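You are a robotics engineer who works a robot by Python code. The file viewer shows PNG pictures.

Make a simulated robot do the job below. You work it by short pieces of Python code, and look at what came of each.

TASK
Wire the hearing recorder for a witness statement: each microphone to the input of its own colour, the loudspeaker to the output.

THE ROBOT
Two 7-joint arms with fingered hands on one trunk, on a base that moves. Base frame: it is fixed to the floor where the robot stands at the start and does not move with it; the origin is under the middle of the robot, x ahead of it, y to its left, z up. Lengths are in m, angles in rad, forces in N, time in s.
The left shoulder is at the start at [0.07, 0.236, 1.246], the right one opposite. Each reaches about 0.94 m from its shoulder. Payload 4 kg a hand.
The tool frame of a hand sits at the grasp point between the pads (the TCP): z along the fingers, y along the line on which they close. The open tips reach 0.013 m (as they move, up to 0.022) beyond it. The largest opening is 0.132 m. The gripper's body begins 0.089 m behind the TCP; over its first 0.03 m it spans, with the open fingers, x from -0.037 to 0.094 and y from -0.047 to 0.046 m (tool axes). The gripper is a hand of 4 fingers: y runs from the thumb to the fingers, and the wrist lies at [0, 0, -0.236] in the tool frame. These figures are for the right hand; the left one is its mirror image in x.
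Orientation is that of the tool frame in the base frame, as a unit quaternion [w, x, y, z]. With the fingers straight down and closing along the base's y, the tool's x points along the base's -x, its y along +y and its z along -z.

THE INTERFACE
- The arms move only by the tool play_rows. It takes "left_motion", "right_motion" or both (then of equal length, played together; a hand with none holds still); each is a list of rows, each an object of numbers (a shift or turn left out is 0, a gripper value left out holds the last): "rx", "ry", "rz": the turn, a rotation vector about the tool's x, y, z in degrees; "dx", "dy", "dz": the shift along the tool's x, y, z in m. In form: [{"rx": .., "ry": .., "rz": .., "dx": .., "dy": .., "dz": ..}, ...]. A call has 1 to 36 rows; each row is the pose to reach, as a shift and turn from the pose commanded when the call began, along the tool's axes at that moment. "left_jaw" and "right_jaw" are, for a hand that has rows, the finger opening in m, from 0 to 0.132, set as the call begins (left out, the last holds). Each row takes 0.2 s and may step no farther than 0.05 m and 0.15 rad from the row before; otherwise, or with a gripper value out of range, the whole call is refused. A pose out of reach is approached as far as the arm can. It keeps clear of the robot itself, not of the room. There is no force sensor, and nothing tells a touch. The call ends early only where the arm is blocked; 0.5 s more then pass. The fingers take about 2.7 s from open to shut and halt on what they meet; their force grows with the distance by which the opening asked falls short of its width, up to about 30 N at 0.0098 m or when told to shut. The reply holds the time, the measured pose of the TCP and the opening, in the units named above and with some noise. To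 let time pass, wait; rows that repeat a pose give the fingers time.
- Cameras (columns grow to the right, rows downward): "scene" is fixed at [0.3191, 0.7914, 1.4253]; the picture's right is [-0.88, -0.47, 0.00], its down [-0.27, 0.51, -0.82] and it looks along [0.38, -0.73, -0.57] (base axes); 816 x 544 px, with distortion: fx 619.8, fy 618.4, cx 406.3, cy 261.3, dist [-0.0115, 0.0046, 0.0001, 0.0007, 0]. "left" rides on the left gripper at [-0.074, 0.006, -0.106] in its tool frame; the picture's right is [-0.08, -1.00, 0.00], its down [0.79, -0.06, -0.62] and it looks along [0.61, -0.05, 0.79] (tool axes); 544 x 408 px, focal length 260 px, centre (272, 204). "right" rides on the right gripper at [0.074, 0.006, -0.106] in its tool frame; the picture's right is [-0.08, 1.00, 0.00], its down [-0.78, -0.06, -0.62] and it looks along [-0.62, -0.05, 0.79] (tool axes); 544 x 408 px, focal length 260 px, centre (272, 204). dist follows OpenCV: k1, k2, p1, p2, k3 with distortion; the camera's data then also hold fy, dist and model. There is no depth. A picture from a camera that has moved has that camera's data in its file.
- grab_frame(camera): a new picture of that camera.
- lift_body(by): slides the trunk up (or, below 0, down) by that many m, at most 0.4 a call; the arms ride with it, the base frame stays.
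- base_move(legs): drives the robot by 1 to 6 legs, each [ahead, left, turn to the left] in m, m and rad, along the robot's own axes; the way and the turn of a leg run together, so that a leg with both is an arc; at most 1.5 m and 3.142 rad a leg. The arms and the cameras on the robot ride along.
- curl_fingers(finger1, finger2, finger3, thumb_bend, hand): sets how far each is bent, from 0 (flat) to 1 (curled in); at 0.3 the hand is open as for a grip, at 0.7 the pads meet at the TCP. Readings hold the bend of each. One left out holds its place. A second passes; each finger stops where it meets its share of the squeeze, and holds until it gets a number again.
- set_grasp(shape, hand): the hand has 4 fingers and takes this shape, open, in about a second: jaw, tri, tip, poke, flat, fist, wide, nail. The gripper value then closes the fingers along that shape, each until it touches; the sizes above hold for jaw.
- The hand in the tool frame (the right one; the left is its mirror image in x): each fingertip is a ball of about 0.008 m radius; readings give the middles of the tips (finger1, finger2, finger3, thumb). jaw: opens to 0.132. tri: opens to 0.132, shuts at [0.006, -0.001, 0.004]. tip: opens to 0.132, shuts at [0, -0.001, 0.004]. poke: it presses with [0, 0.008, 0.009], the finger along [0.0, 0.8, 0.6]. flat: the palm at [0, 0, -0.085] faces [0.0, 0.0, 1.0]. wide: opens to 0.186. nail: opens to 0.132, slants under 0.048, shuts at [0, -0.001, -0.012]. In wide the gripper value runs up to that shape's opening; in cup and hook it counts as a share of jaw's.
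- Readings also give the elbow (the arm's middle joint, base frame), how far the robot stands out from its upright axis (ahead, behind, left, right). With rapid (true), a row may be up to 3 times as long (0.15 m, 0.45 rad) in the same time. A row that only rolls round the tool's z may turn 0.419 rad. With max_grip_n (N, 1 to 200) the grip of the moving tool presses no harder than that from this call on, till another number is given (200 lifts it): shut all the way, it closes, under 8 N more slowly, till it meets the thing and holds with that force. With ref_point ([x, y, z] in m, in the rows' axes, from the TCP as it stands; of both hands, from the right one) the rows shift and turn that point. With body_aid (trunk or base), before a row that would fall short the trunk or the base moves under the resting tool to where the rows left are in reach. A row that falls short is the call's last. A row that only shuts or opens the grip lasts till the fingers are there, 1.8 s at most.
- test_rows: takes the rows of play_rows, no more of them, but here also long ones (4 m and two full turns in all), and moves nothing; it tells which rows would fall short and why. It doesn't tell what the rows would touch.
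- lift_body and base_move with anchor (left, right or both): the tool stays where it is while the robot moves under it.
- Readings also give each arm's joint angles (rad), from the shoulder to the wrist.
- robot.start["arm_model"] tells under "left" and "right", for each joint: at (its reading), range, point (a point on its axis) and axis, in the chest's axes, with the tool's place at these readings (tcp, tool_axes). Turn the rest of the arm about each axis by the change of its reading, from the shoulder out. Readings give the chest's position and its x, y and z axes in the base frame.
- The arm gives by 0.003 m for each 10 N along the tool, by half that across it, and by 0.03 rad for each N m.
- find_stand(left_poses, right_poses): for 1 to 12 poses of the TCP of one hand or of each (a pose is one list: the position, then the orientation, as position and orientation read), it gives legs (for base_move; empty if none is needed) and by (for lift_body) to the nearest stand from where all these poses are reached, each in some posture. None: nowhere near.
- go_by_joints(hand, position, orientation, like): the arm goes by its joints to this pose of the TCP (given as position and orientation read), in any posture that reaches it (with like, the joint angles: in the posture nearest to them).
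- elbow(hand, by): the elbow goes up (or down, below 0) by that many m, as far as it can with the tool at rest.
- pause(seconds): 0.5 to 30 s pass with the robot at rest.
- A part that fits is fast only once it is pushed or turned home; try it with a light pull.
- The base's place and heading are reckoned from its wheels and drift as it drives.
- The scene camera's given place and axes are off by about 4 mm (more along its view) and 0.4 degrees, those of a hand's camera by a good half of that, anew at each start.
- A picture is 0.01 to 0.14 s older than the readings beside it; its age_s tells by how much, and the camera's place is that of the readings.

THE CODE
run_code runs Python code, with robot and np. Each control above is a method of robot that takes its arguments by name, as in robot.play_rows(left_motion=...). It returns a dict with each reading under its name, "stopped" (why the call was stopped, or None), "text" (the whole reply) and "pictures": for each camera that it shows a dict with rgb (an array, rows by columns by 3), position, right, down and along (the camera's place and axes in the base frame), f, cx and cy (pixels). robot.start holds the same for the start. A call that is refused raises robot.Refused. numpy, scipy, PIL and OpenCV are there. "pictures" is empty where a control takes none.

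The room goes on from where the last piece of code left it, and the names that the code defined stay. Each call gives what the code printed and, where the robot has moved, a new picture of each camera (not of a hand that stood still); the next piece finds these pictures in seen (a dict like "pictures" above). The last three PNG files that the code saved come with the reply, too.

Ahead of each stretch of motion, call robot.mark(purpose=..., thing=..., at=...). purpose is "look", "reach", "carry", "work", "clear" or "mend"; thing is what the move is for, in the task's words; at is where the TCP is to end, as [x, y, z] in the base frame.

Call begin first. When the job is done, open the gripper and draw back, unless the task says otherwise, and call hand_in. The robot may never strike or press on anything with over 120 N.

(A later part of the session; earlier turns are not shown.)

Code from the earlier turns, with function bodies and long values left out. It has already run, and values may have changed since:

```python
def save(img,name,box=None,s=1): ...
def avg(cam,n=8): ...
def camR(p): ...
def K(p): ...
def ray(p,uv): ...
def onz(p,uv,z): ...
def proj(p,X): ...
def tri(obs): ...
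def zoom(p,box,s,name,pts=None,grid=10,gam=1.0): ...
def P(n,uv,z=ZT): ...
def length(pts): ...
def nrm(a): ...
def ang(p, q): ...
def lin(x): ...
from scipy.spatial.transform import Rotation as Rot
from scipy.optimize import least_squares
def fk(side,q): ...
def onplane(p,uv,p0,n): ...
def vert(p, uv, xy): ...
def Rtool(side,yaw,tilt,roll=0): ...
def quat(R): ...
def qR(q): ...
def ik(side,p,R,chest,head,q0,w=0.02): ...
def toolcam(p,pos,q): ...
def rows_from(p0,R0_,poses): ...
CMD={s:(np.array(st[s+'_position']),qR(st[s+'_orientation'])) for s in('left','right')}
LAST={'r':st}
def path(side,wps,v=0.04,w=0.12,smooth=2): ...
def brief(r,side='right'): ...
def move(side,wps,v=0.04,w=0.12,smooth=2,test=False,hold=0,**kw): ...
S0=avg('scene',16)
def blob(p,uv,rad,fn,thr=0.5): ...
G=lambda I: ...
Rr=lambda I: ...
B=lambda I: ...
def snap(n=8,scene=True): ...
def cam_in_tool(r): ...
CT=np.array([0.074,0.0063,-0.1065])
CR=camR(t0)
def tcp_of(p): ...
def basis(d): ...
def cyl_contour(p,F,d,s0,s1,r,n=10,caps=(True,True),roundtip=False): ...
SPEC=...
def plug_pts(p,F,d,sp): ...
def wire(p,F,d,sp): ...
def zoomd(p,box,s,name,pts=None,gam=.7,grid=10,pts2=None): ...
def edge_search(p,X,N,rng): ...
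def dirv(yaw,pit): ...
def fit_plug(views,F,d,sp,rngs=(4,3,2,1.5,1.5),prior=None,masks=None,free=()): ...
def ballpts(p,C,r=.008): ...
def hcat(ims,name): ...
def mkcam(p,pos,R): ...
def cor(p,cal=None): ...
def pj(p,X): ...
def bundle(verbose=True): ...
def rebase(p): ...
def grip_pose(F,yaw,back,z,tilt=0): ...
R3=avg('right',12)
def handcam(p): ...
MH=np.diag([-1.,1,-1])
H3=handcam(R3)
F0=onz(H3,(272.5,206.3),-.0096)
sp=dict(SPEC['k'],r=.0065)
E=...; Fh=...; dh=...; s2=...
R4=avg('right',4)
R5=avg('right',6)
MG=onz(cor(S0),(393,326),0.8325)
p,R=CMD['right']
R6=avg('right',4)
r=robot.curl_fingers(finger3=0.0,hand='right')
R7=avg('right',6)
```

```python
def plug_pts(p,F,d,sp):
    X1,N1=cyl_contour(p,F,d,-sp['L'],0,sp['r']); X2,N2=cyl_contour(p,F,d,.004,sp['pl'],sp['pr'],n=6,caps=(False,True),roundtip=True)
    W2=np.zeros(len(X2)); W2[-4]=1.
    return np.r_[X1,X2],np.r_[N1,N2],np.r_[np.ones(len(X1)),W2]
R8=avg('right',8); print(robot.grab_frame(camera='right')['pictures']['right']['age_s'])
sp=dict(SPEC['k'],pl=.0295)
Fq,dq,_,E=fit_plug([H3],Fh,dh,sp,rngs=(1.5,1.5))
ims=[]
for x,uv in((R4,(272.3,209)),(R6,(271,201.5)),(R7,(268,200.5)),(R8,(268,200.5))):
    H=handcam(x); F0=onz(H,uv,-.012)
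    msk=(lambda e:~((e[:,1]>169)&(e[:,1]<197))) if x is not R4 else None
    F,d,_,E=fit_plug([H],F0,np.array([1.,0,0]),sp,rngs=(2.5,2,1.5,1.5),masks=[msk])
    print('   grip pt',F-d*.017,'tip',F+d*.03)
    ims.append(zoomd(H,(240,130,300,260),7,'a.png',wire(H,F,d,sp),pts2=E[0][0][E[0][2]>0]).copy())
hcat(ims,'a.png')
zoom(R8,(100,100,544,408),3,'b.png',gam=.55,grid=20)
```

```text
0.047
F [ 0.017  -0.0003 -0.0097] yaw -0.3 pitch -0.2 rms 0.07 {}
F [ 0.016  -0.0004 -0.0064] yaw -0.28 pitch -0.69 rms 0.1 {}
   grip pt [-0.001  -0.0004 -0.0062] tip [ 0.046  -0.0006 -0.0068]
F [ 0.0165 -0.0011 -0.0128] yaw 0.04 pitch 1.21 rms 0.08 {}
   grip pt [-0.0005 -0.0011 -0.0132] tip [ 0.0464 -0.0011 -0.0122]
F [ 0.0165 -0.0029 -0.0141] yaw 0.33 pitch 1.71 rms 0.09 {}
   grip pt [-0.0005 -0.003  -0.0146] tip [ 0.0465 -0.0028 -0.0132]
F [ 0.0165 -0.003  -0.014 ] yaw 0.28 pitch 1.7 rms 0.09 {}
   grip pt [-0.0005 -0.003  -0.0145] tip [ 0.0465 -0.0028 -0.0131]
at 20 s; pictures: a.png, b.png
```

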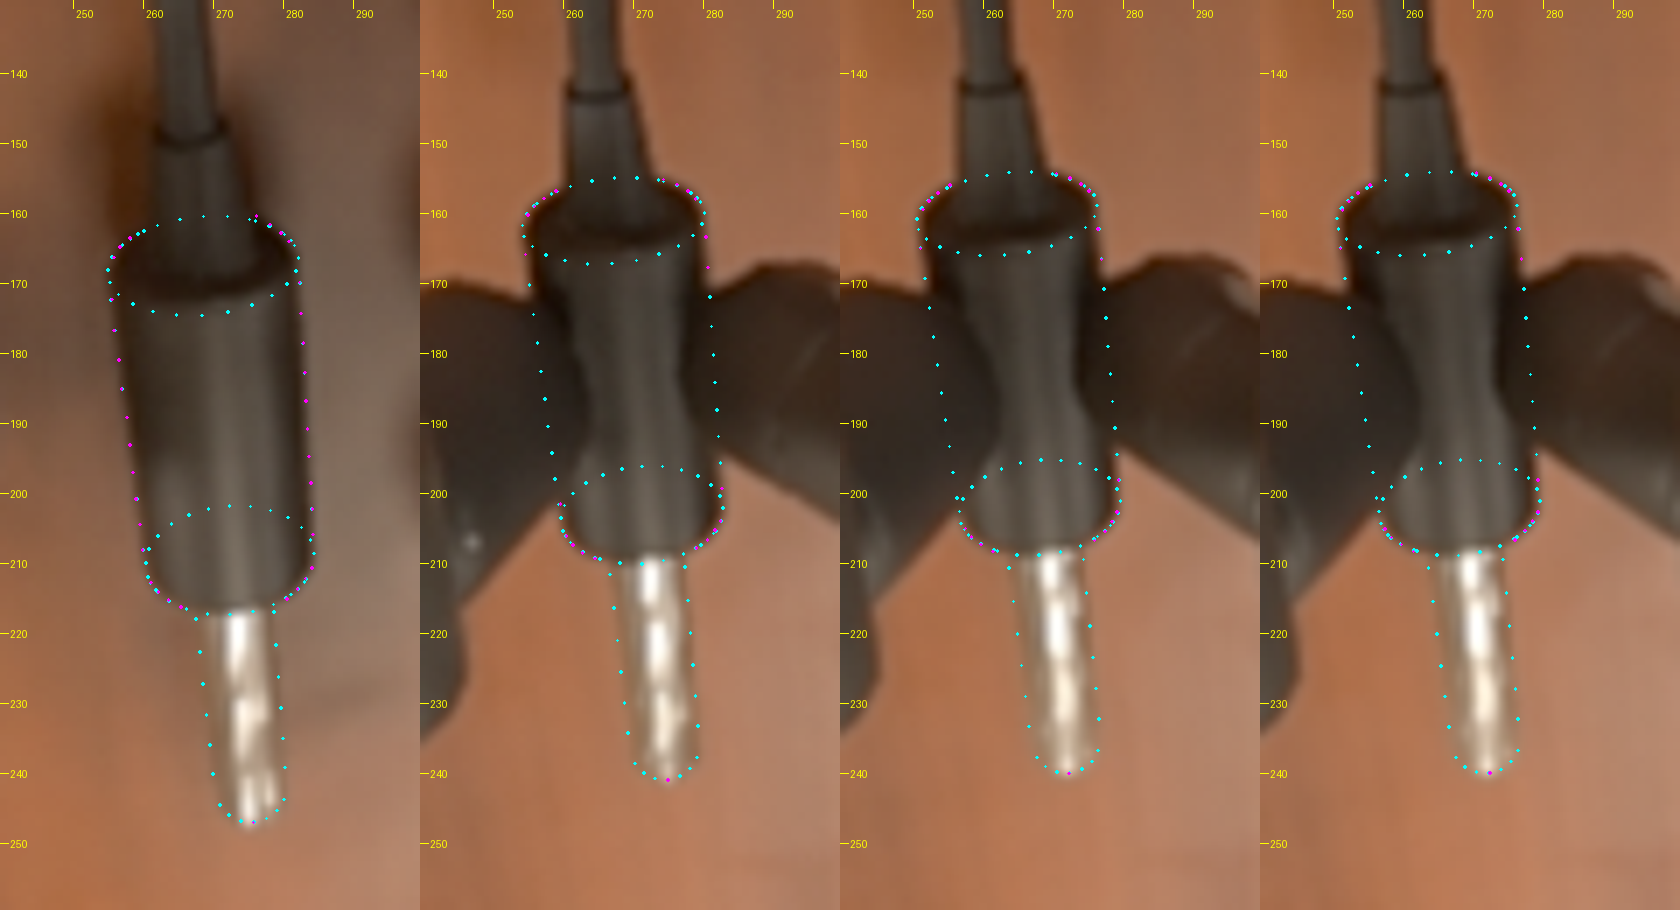

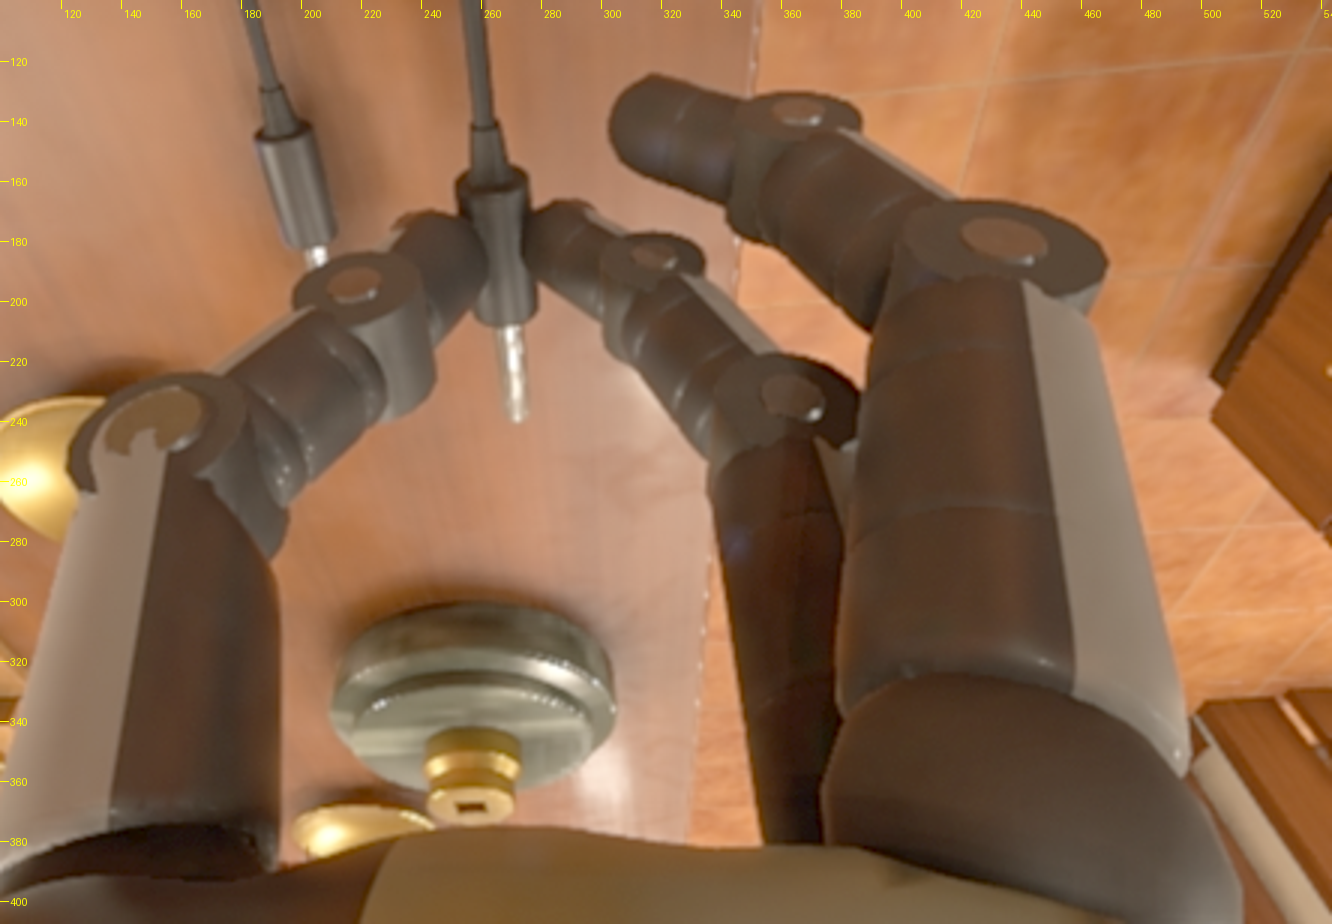

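```python
def align(dh):
    ax=np.cross(dh,[1.,0,0]); s=np.linalg.norm(ax)
    return Rot.from_rotvec(ax/s*np.arctan2(s,dh[0])).as_matrix() if s>1e-9 else np.eye(3)
def pose_for(S,yaw,gap,roll,Fh,dh,pl,up=0):
    Rw=Rot.from_euler('ZX',[yaw,roll],degrees=True).as_matrix()@align(dh)
    tip=np.array(S)-nrm(np.radians(yaw))*gap+[0,0,up]
    return tip-Rw@(Fh+dh*pl),Rw@MH
Fh,dh=F,d
Sc=cor(S0)
print([onz(Sc,u,0.8005) for u in((321.5,326.5),(378,354),(406.5,327))],[onz(Sc,u,0.851) for u in((318.7,301),(377,328),(405.5,301.5))])
tgt=pose_for(MG,-6.7,.025,25,Fh,dh,.03)
mid=(np.array([0.59,0.28,0.865]),Rtool('right',25,0,10))
wps=[mid,(tgt[0]+[-.003,.015,.008],Rtool('right',-2,0,22)),tgt]
move('right',wps,test=True,v=.025,w=.11)
r=move('right',wps,v=.025,w=.11)
R9,S9=snap(); print(tcp_of(R9)[0])
H=handcam(R9)
zoomd(H,(190,130,350,340),6,'a.png',wire(H,Fh,dh,sp),pts2=proj(cor(R9),MG))
```

```text
[array([0.7719, 0.2173, 0.8005]), array([0.6663, 0.2298, 0.8005]), array([0.6574, 0.1586, 0.8005])] [array([0.7711, 0.2187, 0.851 ]), array([0.6656, 0.2312, 0.851 ]), array([0.658 , 0.1607, 0.851 ])]
16 every row is in reach
right fingertips at the last pose, as now bent (base frame): [[0.566, 0.229, 0.853], [0.587, 0.215, 0.842], [0.618, 0.273, 0.882], [0.584, 0.193, 0.836]]
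t 23.3 stopped None pos [0.586, 0.2023, 0.8479] err [-0.0015 -0.0011  0.001 ] rot [0.37 0.24 0.2 ] w 0.0293 bend [0.6, 0.67, 0.21, 0.7]
  tips [[0.0229, 0.0247, 0.0058], [0.0001, 0.0085, 0.0106], [-0.0235, 0.0841, -0.0017], [-0.0003, -0.0133, 0.0061]] q [1.417, 0.892, -1.976, 2.484, -0.819, -0.429, 1.447] elbow [0.6089, -0.2083, 1.1997] chest [0.305, 0.2786, 1.2509]
[0.5855 0.2025 0.8482]
at 23 s; pictures: scene, right, a.png
```

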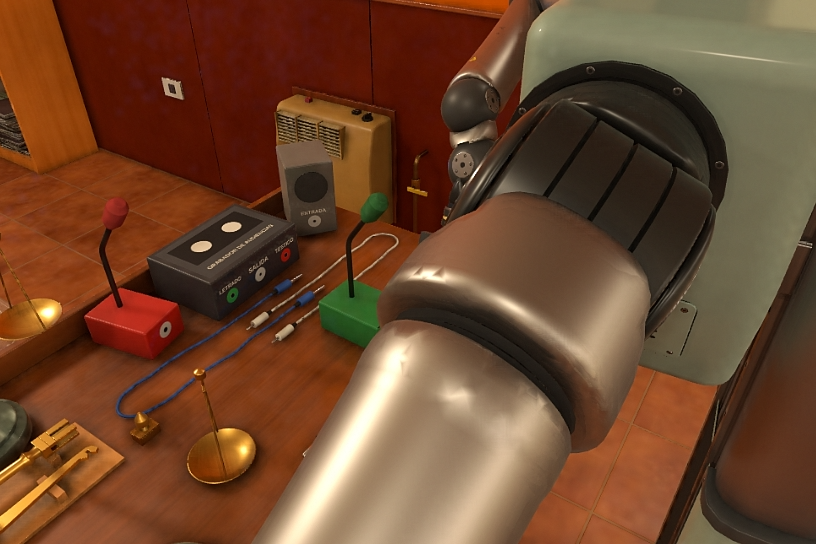

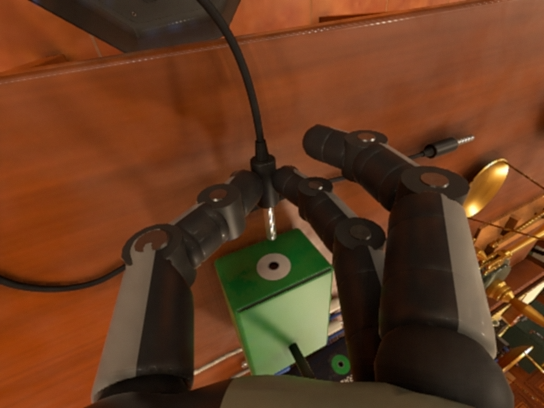

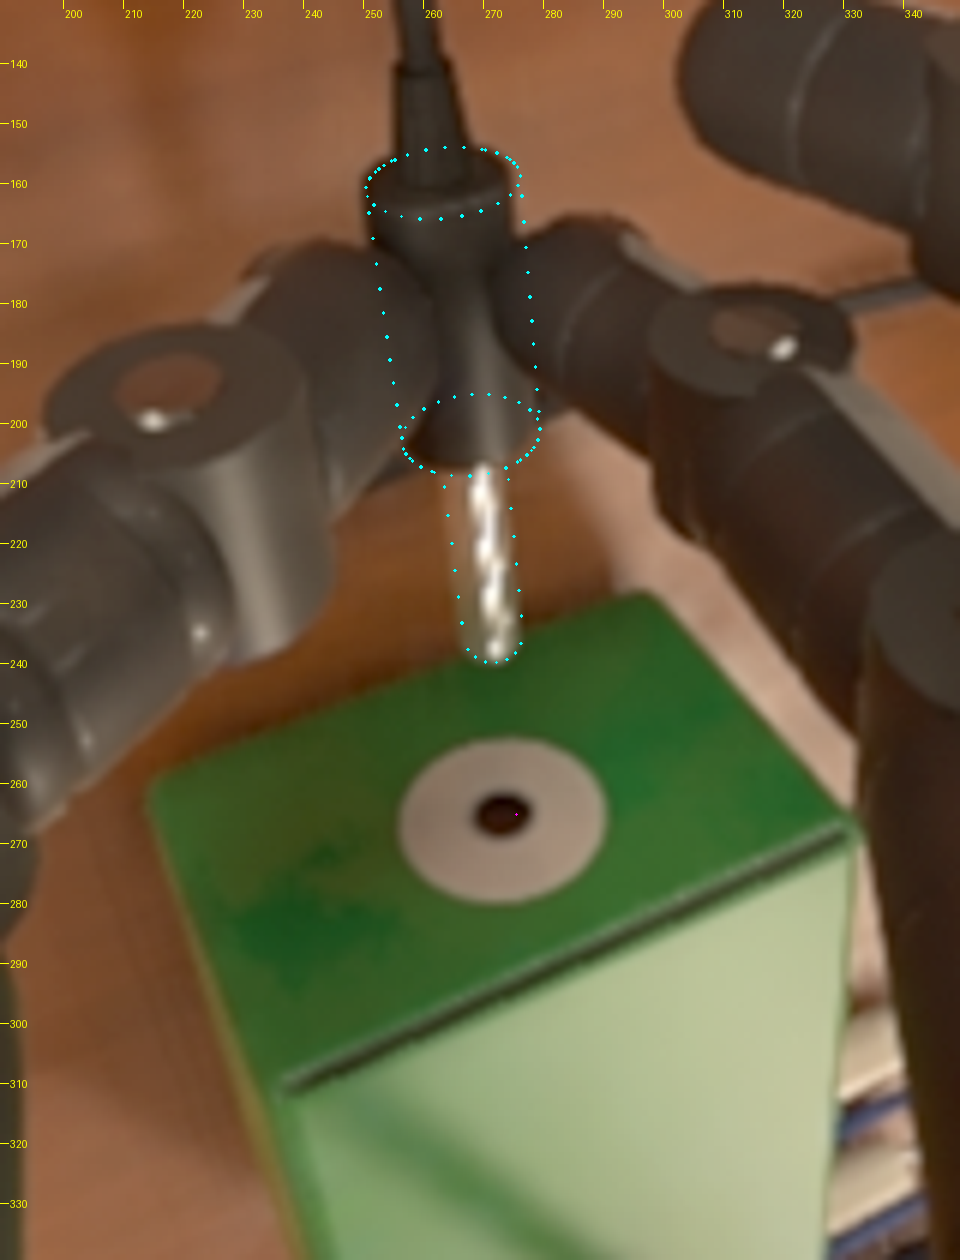

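```python
def ring_pts(C,n,r,m=40):
    a,b=basis(n); th=np.linspace(0,2*np.pi,m,endpoint=False); N=np.outer(np.cos(th),a)+np.outer(np.sin(th),b); return C+r*N,N
def fit_ring(p,C,n,r=.012,mask=None,rngs=(4,2.5,1.5,1.5),prior=None,quiet=False):
    C=np.array(C,float)
    for rng in rngs:
        X,N=ring_pts(C,n,r); e,nn,w=edge_search(p,X,N,rng)
        if mask: w=w*mask(e)
        f=lambda c:np.r_[((proj(p,ring_pts(c,n,r)[0])-e)*nn).sum(1)*w,prior(c) if prior else []]
        s=least_squares(f,C,loss='soft_l1',f_scale=.2,x_scale=1e-3); C=s.x
    if not quiet: print('ring',C,'rms',np.sqrt(np.mean(s.fun**2)).round(2),'n',(w>0).sum())
    return C,e[w>0]
def fingermask(lo=166,hi=197): return lambda e:~((e[:,1]>lo)&(e[:,1]<hi))
def tipmask(H,F,d,sp,m=7):
    u=proj(H,[F-d*.004,F+d*sp['pl']]); 
    def f(e):
        t=np.clip(((e-u[0])@(u[1]-u[0]))/np.sum((u[1]-u[0])**2),0,1); return np.linalg.norm(e-u[0]-np.outer(t,u[1]-u[0]),axis=1)>m
    return f
def measure(Rimg,Fh,dh,sp,Sw,yaw,uv=None,fm=None,name='a.png',box=(200,135,340,300),rm=7,fitplug=True,rr=.012):
    H=handcam(Rimg); t,R=tcp_of(Rimg); Rw=R@MH
    if fitplug: F,d,_,E=fit_plug([H],Fh,dh,sp,rngs=(2,1.5,1.5),masks=[fm or fingermask()]); e1=E[0][0][E[0][2]>0]
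    else: F,d,e1=Fh,dh,np.zeros((0,2))
    n=Rw.T@nrm(np.radians(yaw)); C0=Rw.T@(Sw-t); print('predicted C',C0)
    if uv is not None: o,dd=ray(H,uv); C0=o+dd*np.linalg.norm(C0-o)
    C,e2=fit_ring(H,C0,n,r=rr,mask=tipmask(H,F,d,sp,rm))
    tip=F+d*sp['pl']; Rs=Rot.from_euler('z',yaw,degrees=True).as_matrix()
    off=Rs.T@Rw@(C-tip); dw=Rs.T@Rw@d
    print('socket-tip (fwd,left,up) mm',(off*1e3).round(2),' plug yaw,pitch vs socket',np.degrees([np.arctan2(dw[1],dw[0]),np.arcsin(dw[2])]).round(2),'socket world',t+Rw@C,'tip world',t+Rw@tip)
    zoomd(H,box,7,name,np.r_[wire(H,F,d,sp),proj(H,ring_pts(C,n,rr)[0]),[proj(H,C)]],pts2=np.r_[e1,e2])
    return F,d,C,off
Fh,dh,C,off=measure(R9,Fh,dh,sp,MG,-6.5,uv=(273.3,266))
H9=cor(R9)
print('front edge top',onz(H9,(238,311),.851),onz(H9,(331,268),.851),'bottom',onz(H9,(214,260),.8005),onz(H9,(298,227.5),.8005))
print(tri([(Sc,(393,326)),(H9,(273.2,265.6))]))
```

```text
F [ 0.0171 -0.0034 -0.0157] yaw 1.23 pitch 2.67 rms 0.09 {}
predicted C [ 0.0735 -0.0024 -0.0135]
ring [ 0.07   -0.0038 -0.0105] rms 0.04 n 40
socket-tip (fwd,left,up) mm [23.48 -2.44  2.24]  plug yaw,pitch vs socket [0.5  1.05] socket world [0.6548 0.1963 0.8347] tip world [0.6317 0.2013 0.8325]
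front edge top [0.6582 0.1627 0.851 ] [0.6662 0.2324 0.851 ] bottom [0.6591 0.1602 0.8005] [0.6677 0.2343 0.8005]
(array([0.6593, 0.1971, 0.8312]), [np.float64(4.749815919566512e-05), np.float64(4.7498159195623865e-05)])
at 23 s; pictures: a.png
```

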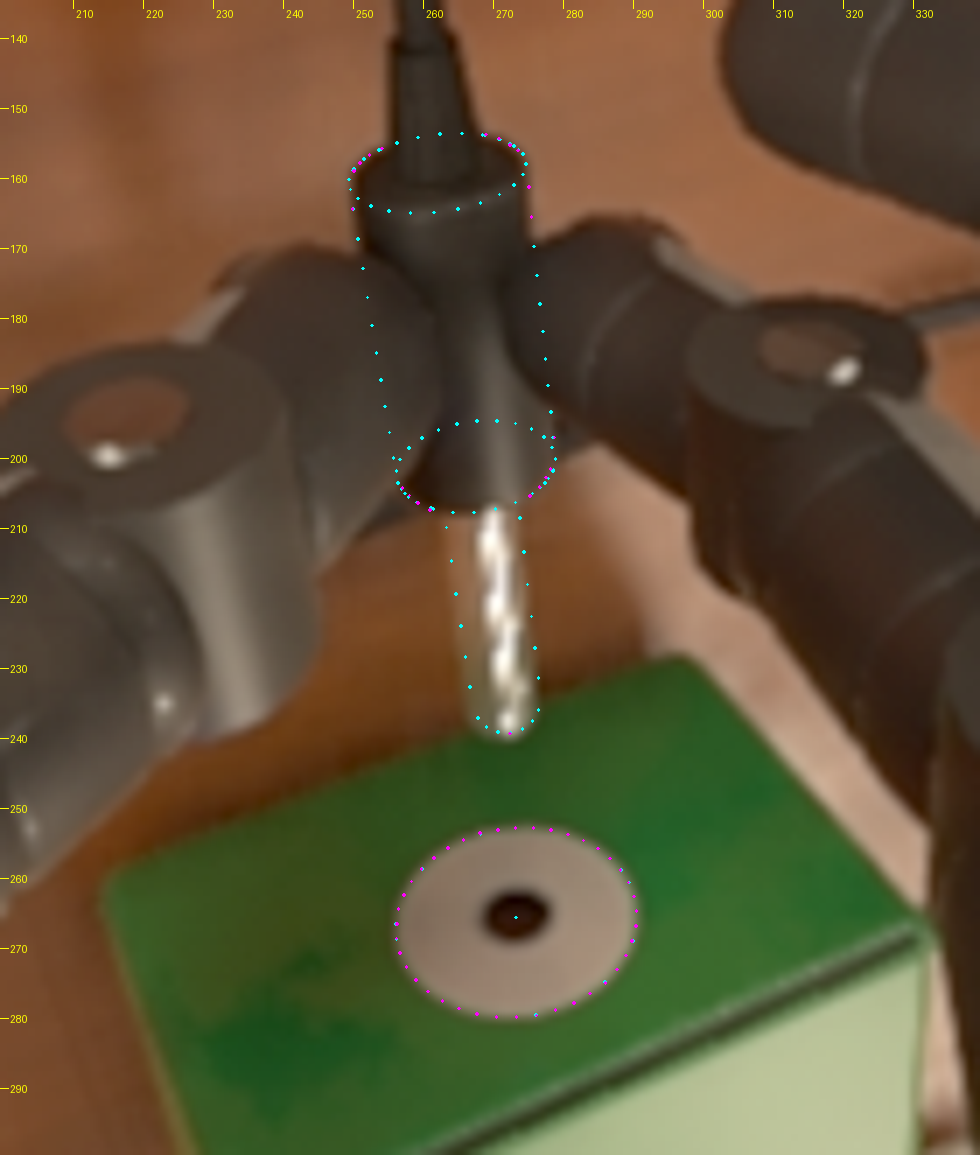

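```python
RR=.01243
def servo_pose(Rimg,F,d,C,sp,yaw,gap,roll=None,fix=1.0):
    """pose to command so that the pin tip stands `gap` before socket C (hand frame), on its axis; relative to the present command"""
    t,R=tcp_of(Rimg); Rw=R@MH; n=nrm(np.radians(yaw)); dw=Rw@d
    ax=np.cross(dw,n); dR=Rot.from_rotvec(ax*fix).as_matrix()
    tip=F+d*sp['pl']; dp=Rw@C-n*gap-dR@Rw@tip
    p,Rc=CMD['right']; return p+dp,dR@Rc
Fh,dh,C,off=measure(R9,Fh,dh,sp,MG,-6.5,uv=(273.3,266),rr=RR)
tg=servo_pose(R9,Fh,dh,C,sp,-6.5,.004); print(tg[0]-CMD['right'][0])
r=move('right',[tg],v=.01)
R10=avg('right',8)
Fh,dh,C,off=measure(R10,Fh,dh,sp,np.array([.661,.1974,.8305]),-6.5,rr=RR)
```

```text
F [ 0.0172 -0.0034 -0.0158] yaw 1.03 pitch 2.64 rms 0.08 {}
predicted C [ 0.0735 -0.0024 -0.0135]
ring [ 0.0752 -0.0042 -0.0146] rms 0.05 n 40
socket-tip (fwd,left,up) mm [28.5  -0.82 -1.65]  plug yaw,pitch vs socket [0.33 0.94] socket world [0.6599 0.1972 0.8307] tip world [0.6317 0.2012 0.8323]
[ 0.0245 -0.0033 -0.0009]
t 25.1 stopped None pos [0.6105, 0.1993, 0.8458] err [-0.0015 -0.0008 -0.0002] rot [0.42 0.07 0.23] w 0.0293 bend [0.6, 0.67, 0.21, 0.7]
  tips [[0.0229, 0.0247, 0.0058], [0.0001, 0.0085, 0.0106], [-0.0235, 0.0841, -0.0017], [-0.0003, -0.0133, 0.0061]] q [1.429, 0.904, -1.953, 2.419, -0.82, -0.347, 1.417] elbow [0.6082, -0.213, 1.2066] chest [0.3052, 0.2787, 1.2509]
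F [ 0.0168 -0.0034 -0.0153] yaw 0.98 pitch 2.38 rms 0.1 {}
predicted C [ 0.0522 -0.0017 -0.013 ]
ring [ 0.0509 -0.0025 -0.014 ] rms 0.07 n 35
socket-tip (fwd,left,up) mm [4.62 0.39 0.02]  plug yaw,pitch vs socket [ 0.   -0.15] socket world [0.6596 0.1972 0.8293] tip world [0.655  0.1974 0.8293]
at 25 s; pictures: scene, right, a.png
```

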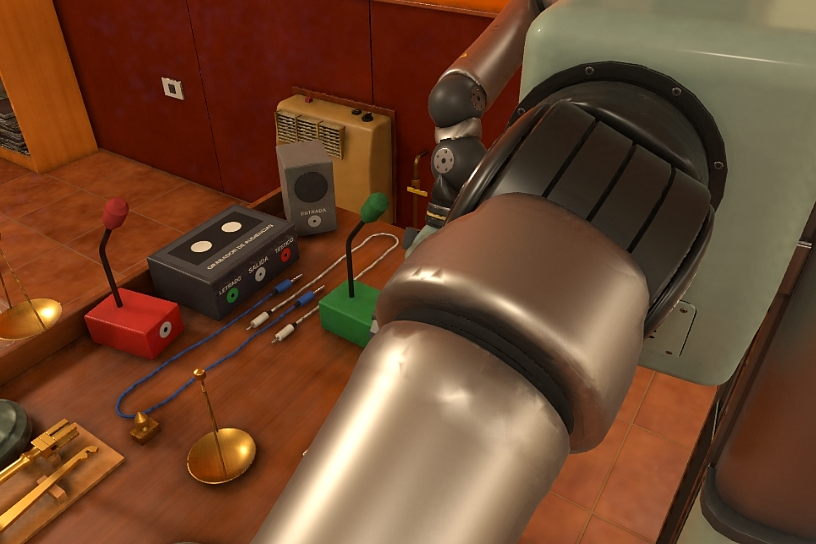

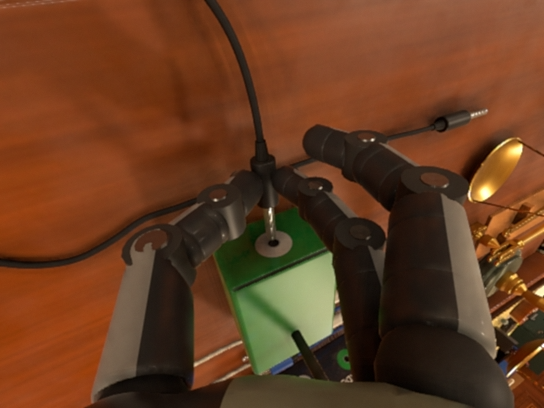

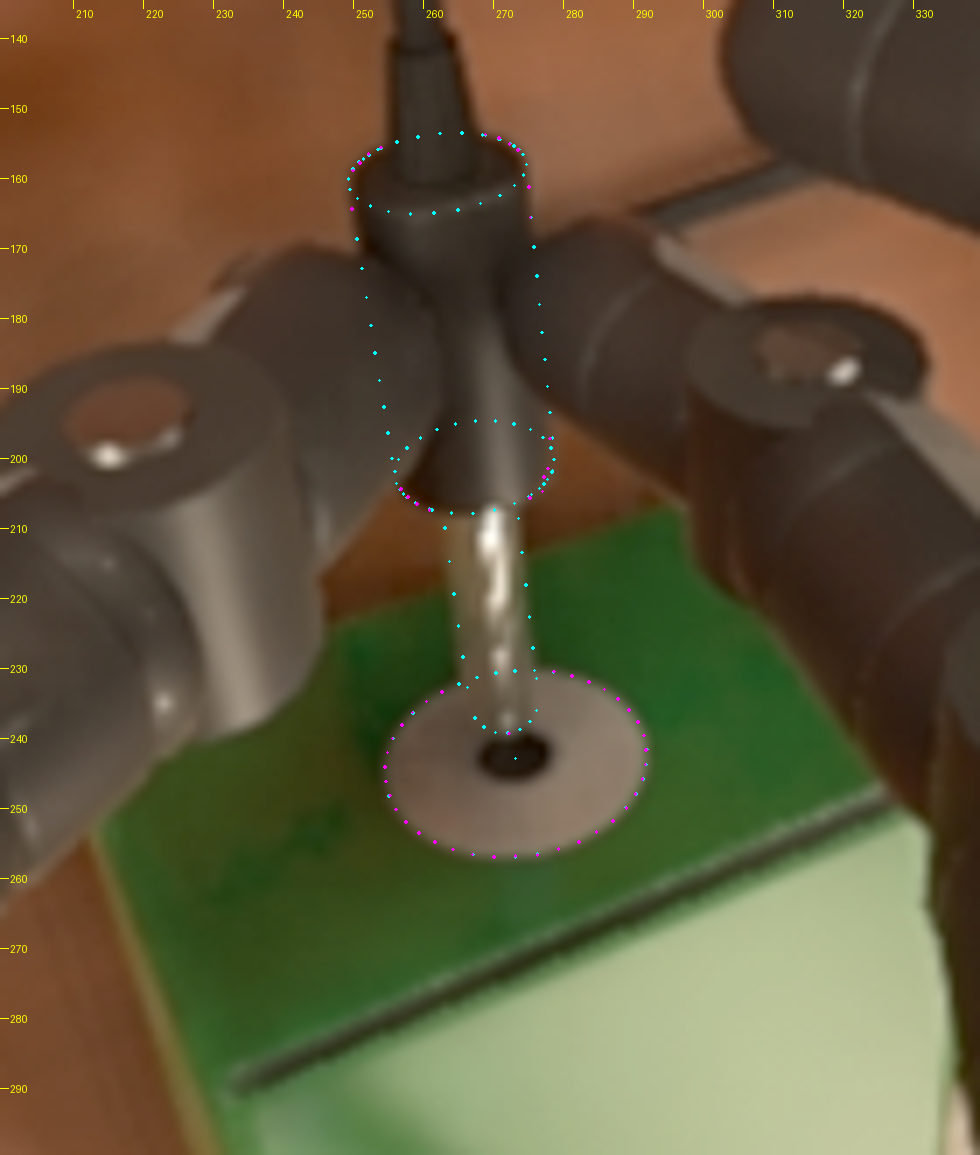

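```python
robot.mark(purpose='work',thing='black plug into the green microphone',at=[0.645,0.197,0.846])
tg=servo_pose(R10,Fh,dh,C,sp,-6.5,-.010,fix=0); print(tg[0]-CMD['right'][0])
r=move('right',[tg],v=.004)
R11,S11=snap()
def notip(fm): return lambda e:fm(e)&(e[:,1]<215)
zoomd(handcam(R11),(200,135,340,300),7,'b.png',None)
F2,d2,C2,off=measure(R11,Fh,dh,sp,np.array([.6596,.1972,.8295]),-6.5,rr=RR,fitplug=False)
def scenediff(A,B,box,name,s=6):
    a=A['rgb'].astype(int);b=B['rgb'].astype(int)
    hcat([zoomd(x,box,s,name).copy() for x in(A,B,np.clip(128+2*(b-a),0,255).astype(np.uint8))],name)
scenediff(S9,S11,(305,185,400,360),'c.png',5)
```

```text
[ 0.0146 -0.0013  0.    ]
t 26.4 stopped None pos [0.6221, 0.1982, 0.8464] err [-0.0045 -0.0006  0.0003] rot [0.46 0.27 0.38] w 0.0293 bend [0.6, 0.67, 0.21, 0.7]
  tips [[0.0229, 0.0247, 0.0058], [-0.0002, 0.0079, 0.0096], [-0.0235, 0.0841, -0.0017], [-0.0003, -0.0133, 0.0061]] q [1.438, 0.902, -1.939, 2.382, -0.827, -0.305, 1.403] elbow [0.6079, -0.207, 1.2071] chest [0.3044, 0.279, 1.2494]
predicted C [ 0.0375 -0.003  -0.0143]
ring [ 0.0385 -0.0037 -0.0148] rms 0.05 n 32
socket-tip (fwd,left,up) mm [-7.87 -0.38 -0.57]  plug yaw,pitch vs socket [ 0.08 -0.26] socket world [0.6605 0.1967 0.8288] tip world [0.6683 0.1962 0.8293]
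at 26 s; pictures: scene, right, b.png, a.png, c.png
```

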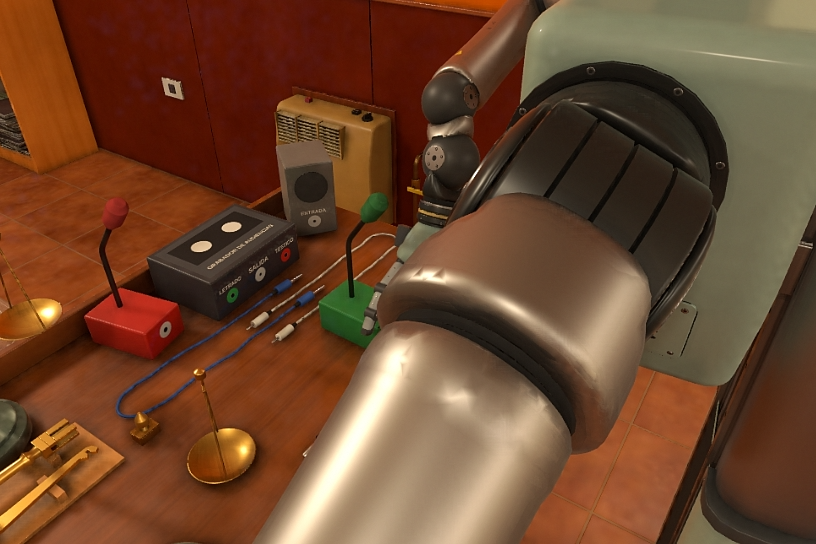

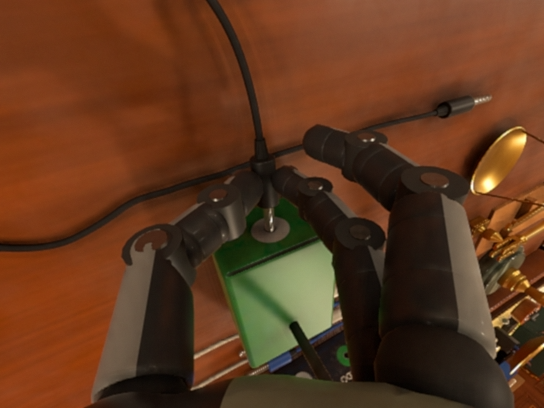

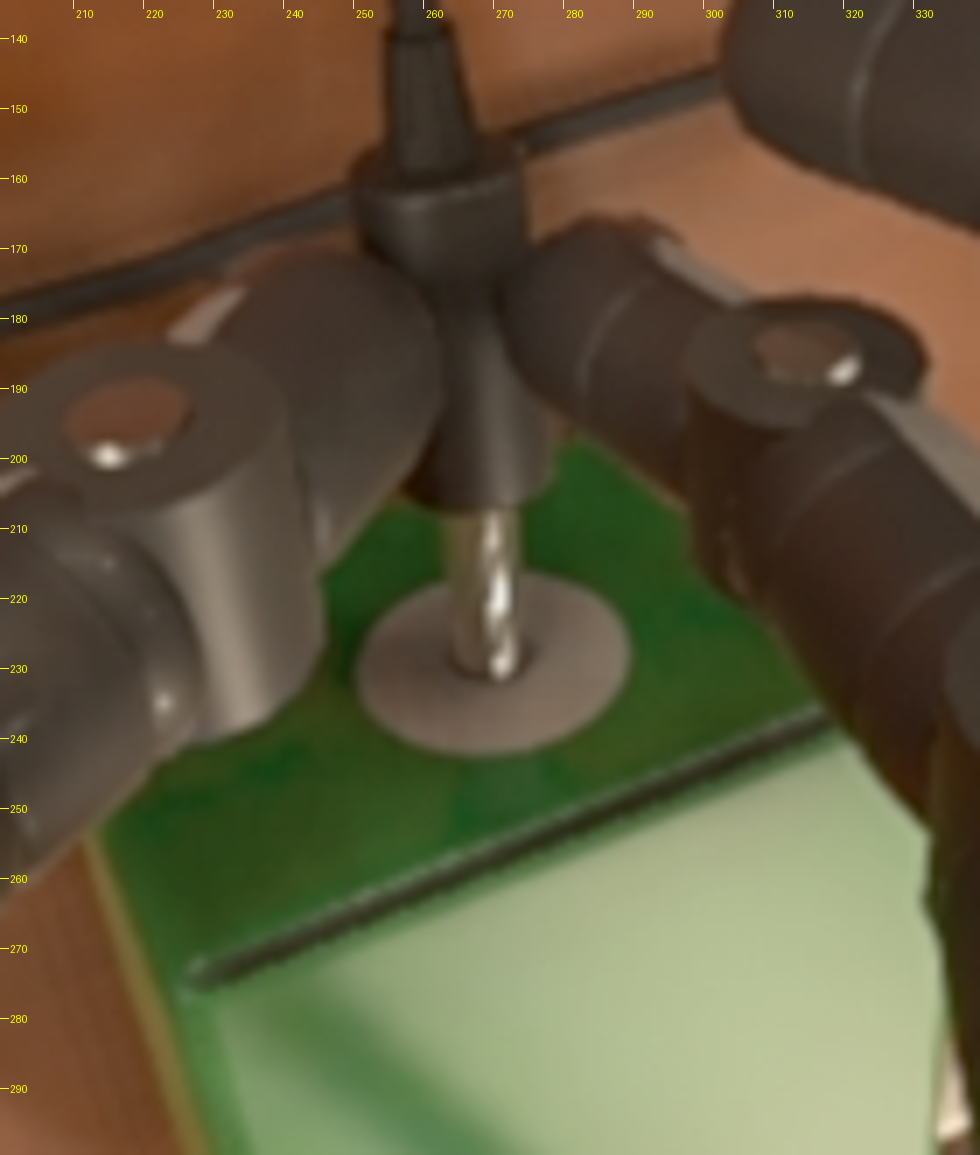

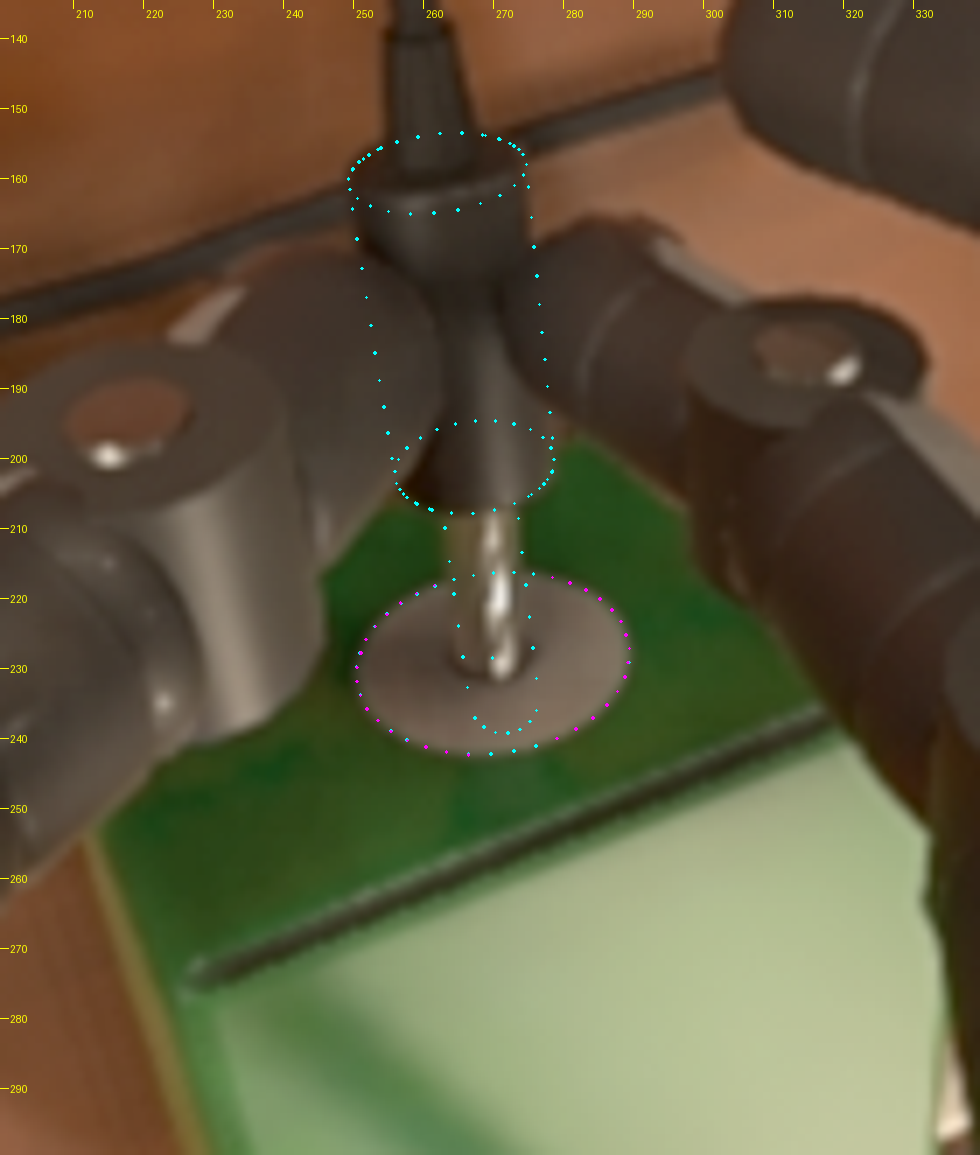

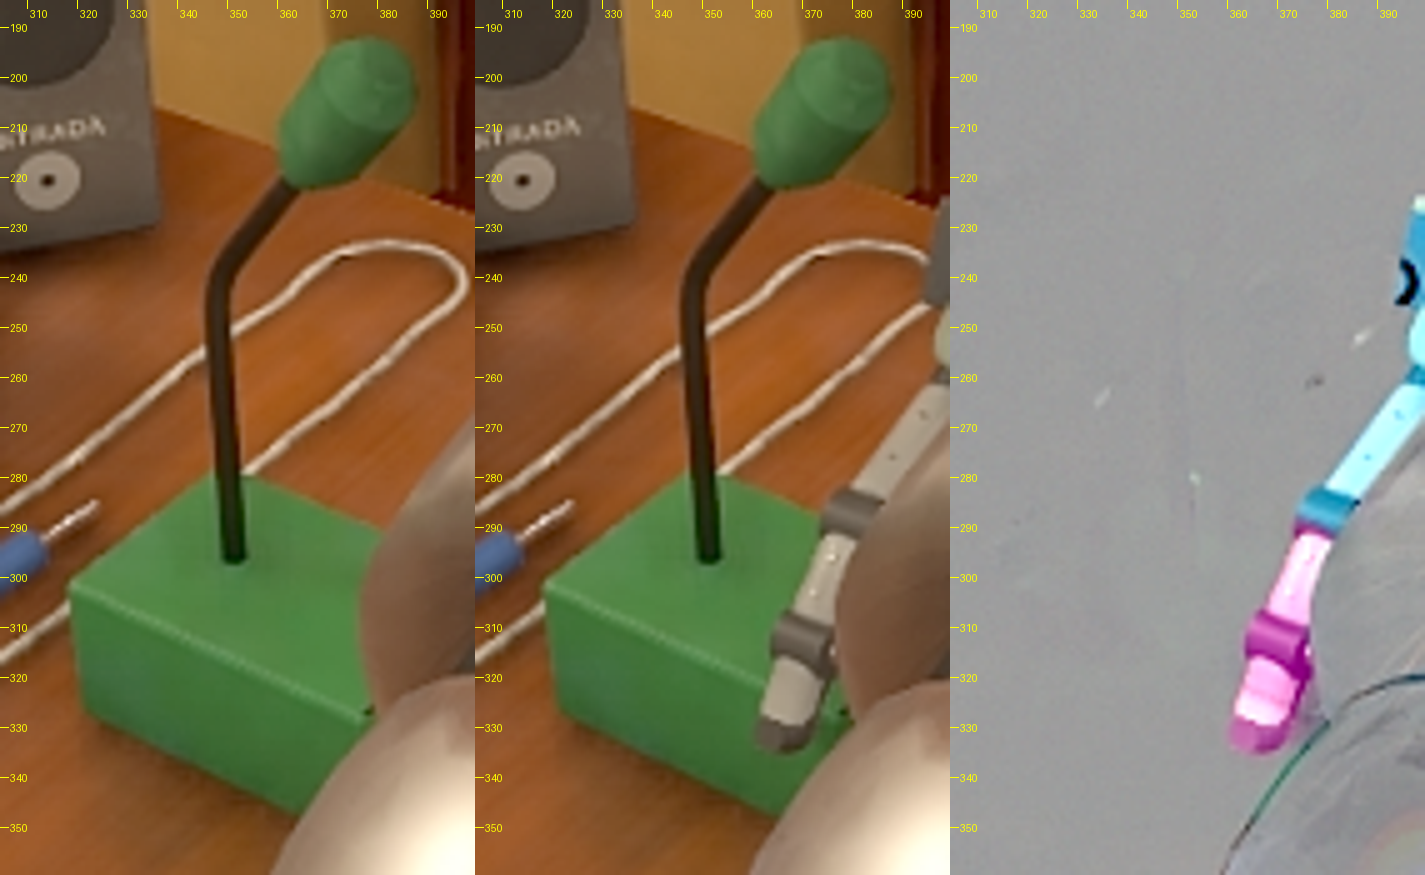

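```python
def push(dist,yaw,v=.005,lat=(0,0)):
    p,R=CMD['right']; a=np.radians(yaw)
    return move('right',[(p+nrm(a)*dist+nrm(a+np.pi/2)*lat[0]+[0,0,lat[1]],R)],v=v)
r=push(.020,-6.5,lat=(-.0002,-.0003))
R12,S12=snap()
def ringmask(H,F,d,sp):
    u=proj(H,F); return lambda e:(e[:,1]>u[1]+2)
def seat(Rimg,F,d,sp,yaw,dist,name='a.png',box=(220,135,320,260)):
    H=handcam(Rimg); t,R=tcp_of(Rimg); Rw=R@MH; n=Rw.T@nrm(np.radians(yaw))
    C,e=fit_ring(H,F+d*dist,n,r=RR,mask=lambda e:ringmask(H,F,d,sp)(e)&((e[:,1]>proj(H,F+d*dist)[1])|(np.abs(e[:,0]-proj(H,F)[0])>14)),prior=lambda c:np.cross(c-F,d)/.001)
    print('barrel front to ring mm',round((C-F)@d*1e3,2),'socket world',t+Rw@C)
    hcat([zoomd(H,box,7,name).copy(),zoomd(H,box,7,name,np.r_[wire(H,F,d,sp),proj(H,ring_pts(C,n,RR)[0])],pts2=e).copy()],name)
    return C
seat(R12,Fh,dh,sp,-6.5,.004)
scenediff(S9,S12,(305,185,400,360),'c.png',5)
```

```text
t 28.1 stopped None pos [0.646, 0.1969, 0.8472] err [-0.0004  0.0006  0.0014] rot [ 0.55 -0.07  0.31] w 0.0267 bend [0.6, 0.71, 0.15, 0.7]
  tips [[0.0229, 0.0247, 0.0058], [0.0001, 0.0023, 0.0075], [-0.0236, 0.0898, -0.0053], [-0.0003, -0.0107, 0.0044]] q [1.449, 0.897, -1.922, 2.328, -0.831, -0.257, 1.379] elbow [0.6127, -0.2095, 1.2112] chest [0.3049, 0.279, 1.2494]
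ring [ 0.0209 -0.0027 -0.0152] rms 0.22 n 13
barrel front to ring mm 4.1 socket world [0.6654 0.1983 0.8296]
at 28 s; pictures: scene, right, a.png, c.png
```

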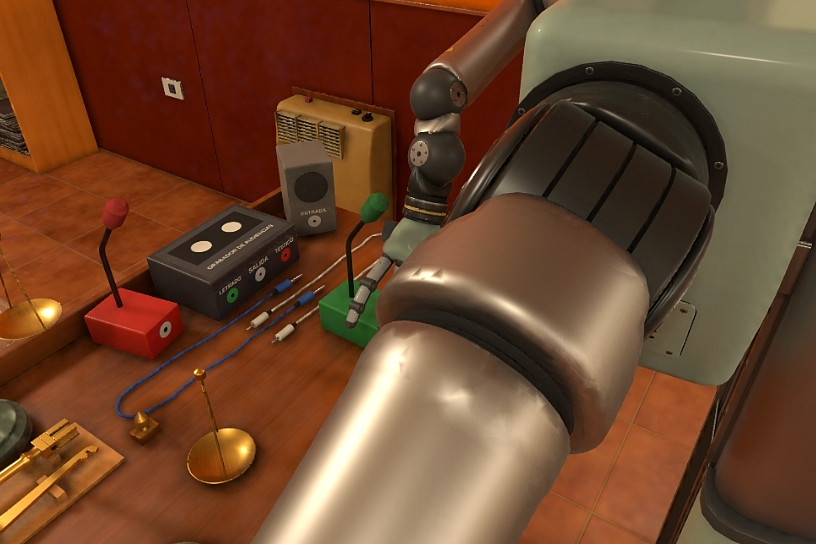

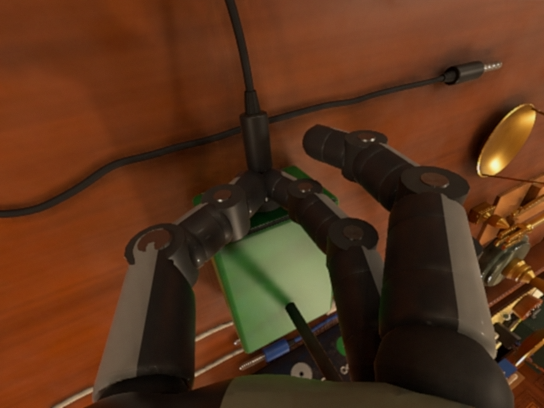

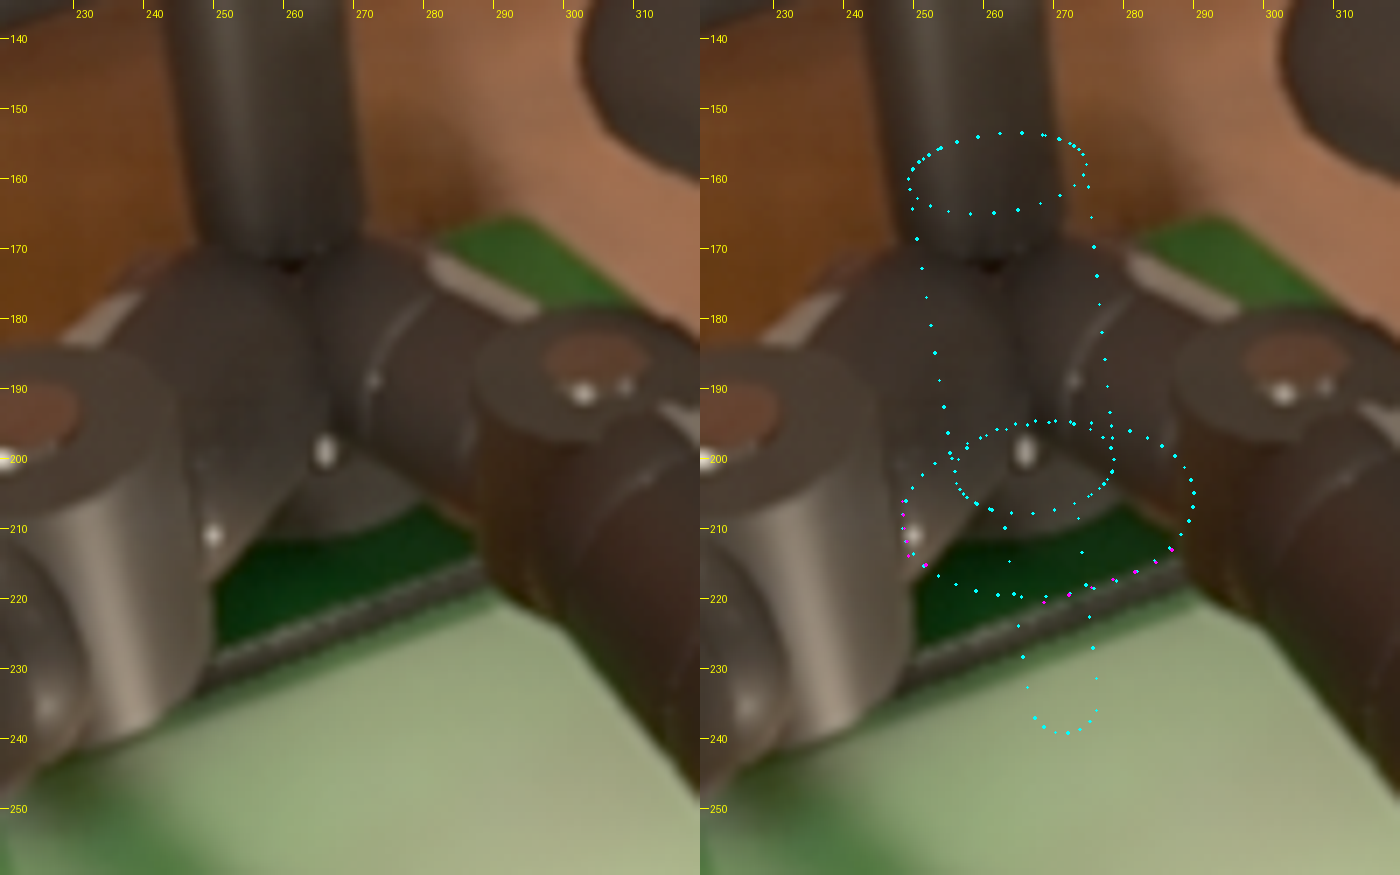

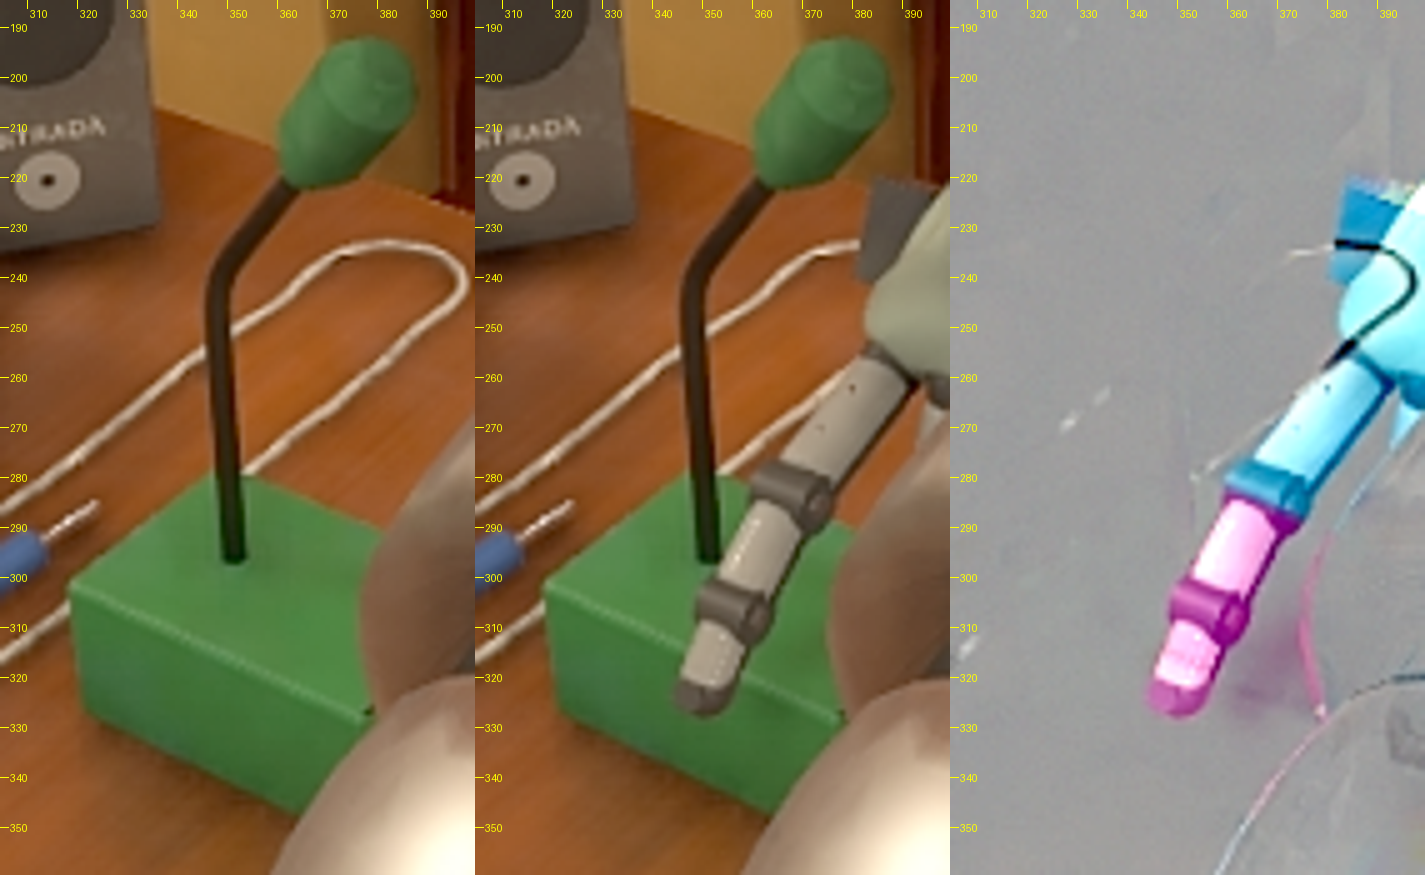

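```python
H=handcam(R12); t,R=tcp_of(R12); Rw=R@MH
F0=onz(H,(259,165.5),-.0145)
F2,d2,_,E=fit_plug([H],F0,dh,sp,rngs=(3,2,1.5,1.5),masks=[lambda e:e[:,1]<166],prior=lambda F,d:np.array([(F[2]+.015)/.002,(d[2]-.04)/.03,(proj(H,F+sp['r']*np.array([0,0,1]))[1]-172)/.5]))
print('rear',F2-d2*sp['L'],'world F',t+Rw@F2,Rw@d2)
C,e=fit_ring(H,onz(H,(265.5,198.3),-.0148),Rw.T@nrm(np.radians(-6.5)),r=RR,mask=lambda e:(e[:,1]>204)&(e[:,0]>256)&(e[:,0]<278),prior=lambda c:np.array([c[2]+.0148,c[1]+.003])/.0005,rngs=(2,1.5))
print('gap',(C-F2)@d2,t+Rw@C)
hcat([zoomd(H,(215,70,315,240),7,'a.png',gam=.55).copy(),zoomd(H,(215,70,315,240),7,'a.png',np.r_[wire(H,F2,d2,sp),proj(H,ring_pts(C,Rw.T@nrm(np.radians(-6.5)),RR)[0])],pts2=E[0][0][E[0][2]>0],gam=.55).copy()],'a.png')
```

```text
F [-0.0067 -0.0057 -0.0159] yaw 0.24 pitch 2.3 rms 0.11 {}
rear [-0.0337 -0.0058 -0.017 ] world F [0.6376 0.199  0.8289] [ 0.9922 -0.1245 -0.008 ]
ring [ 0.0143 -0.0042 -0.0148] rms 0.39 n 7
gap 0.021037132927829355 [0.6586 0.1975 0.8295]
at 28 s; pictures: a.png
```

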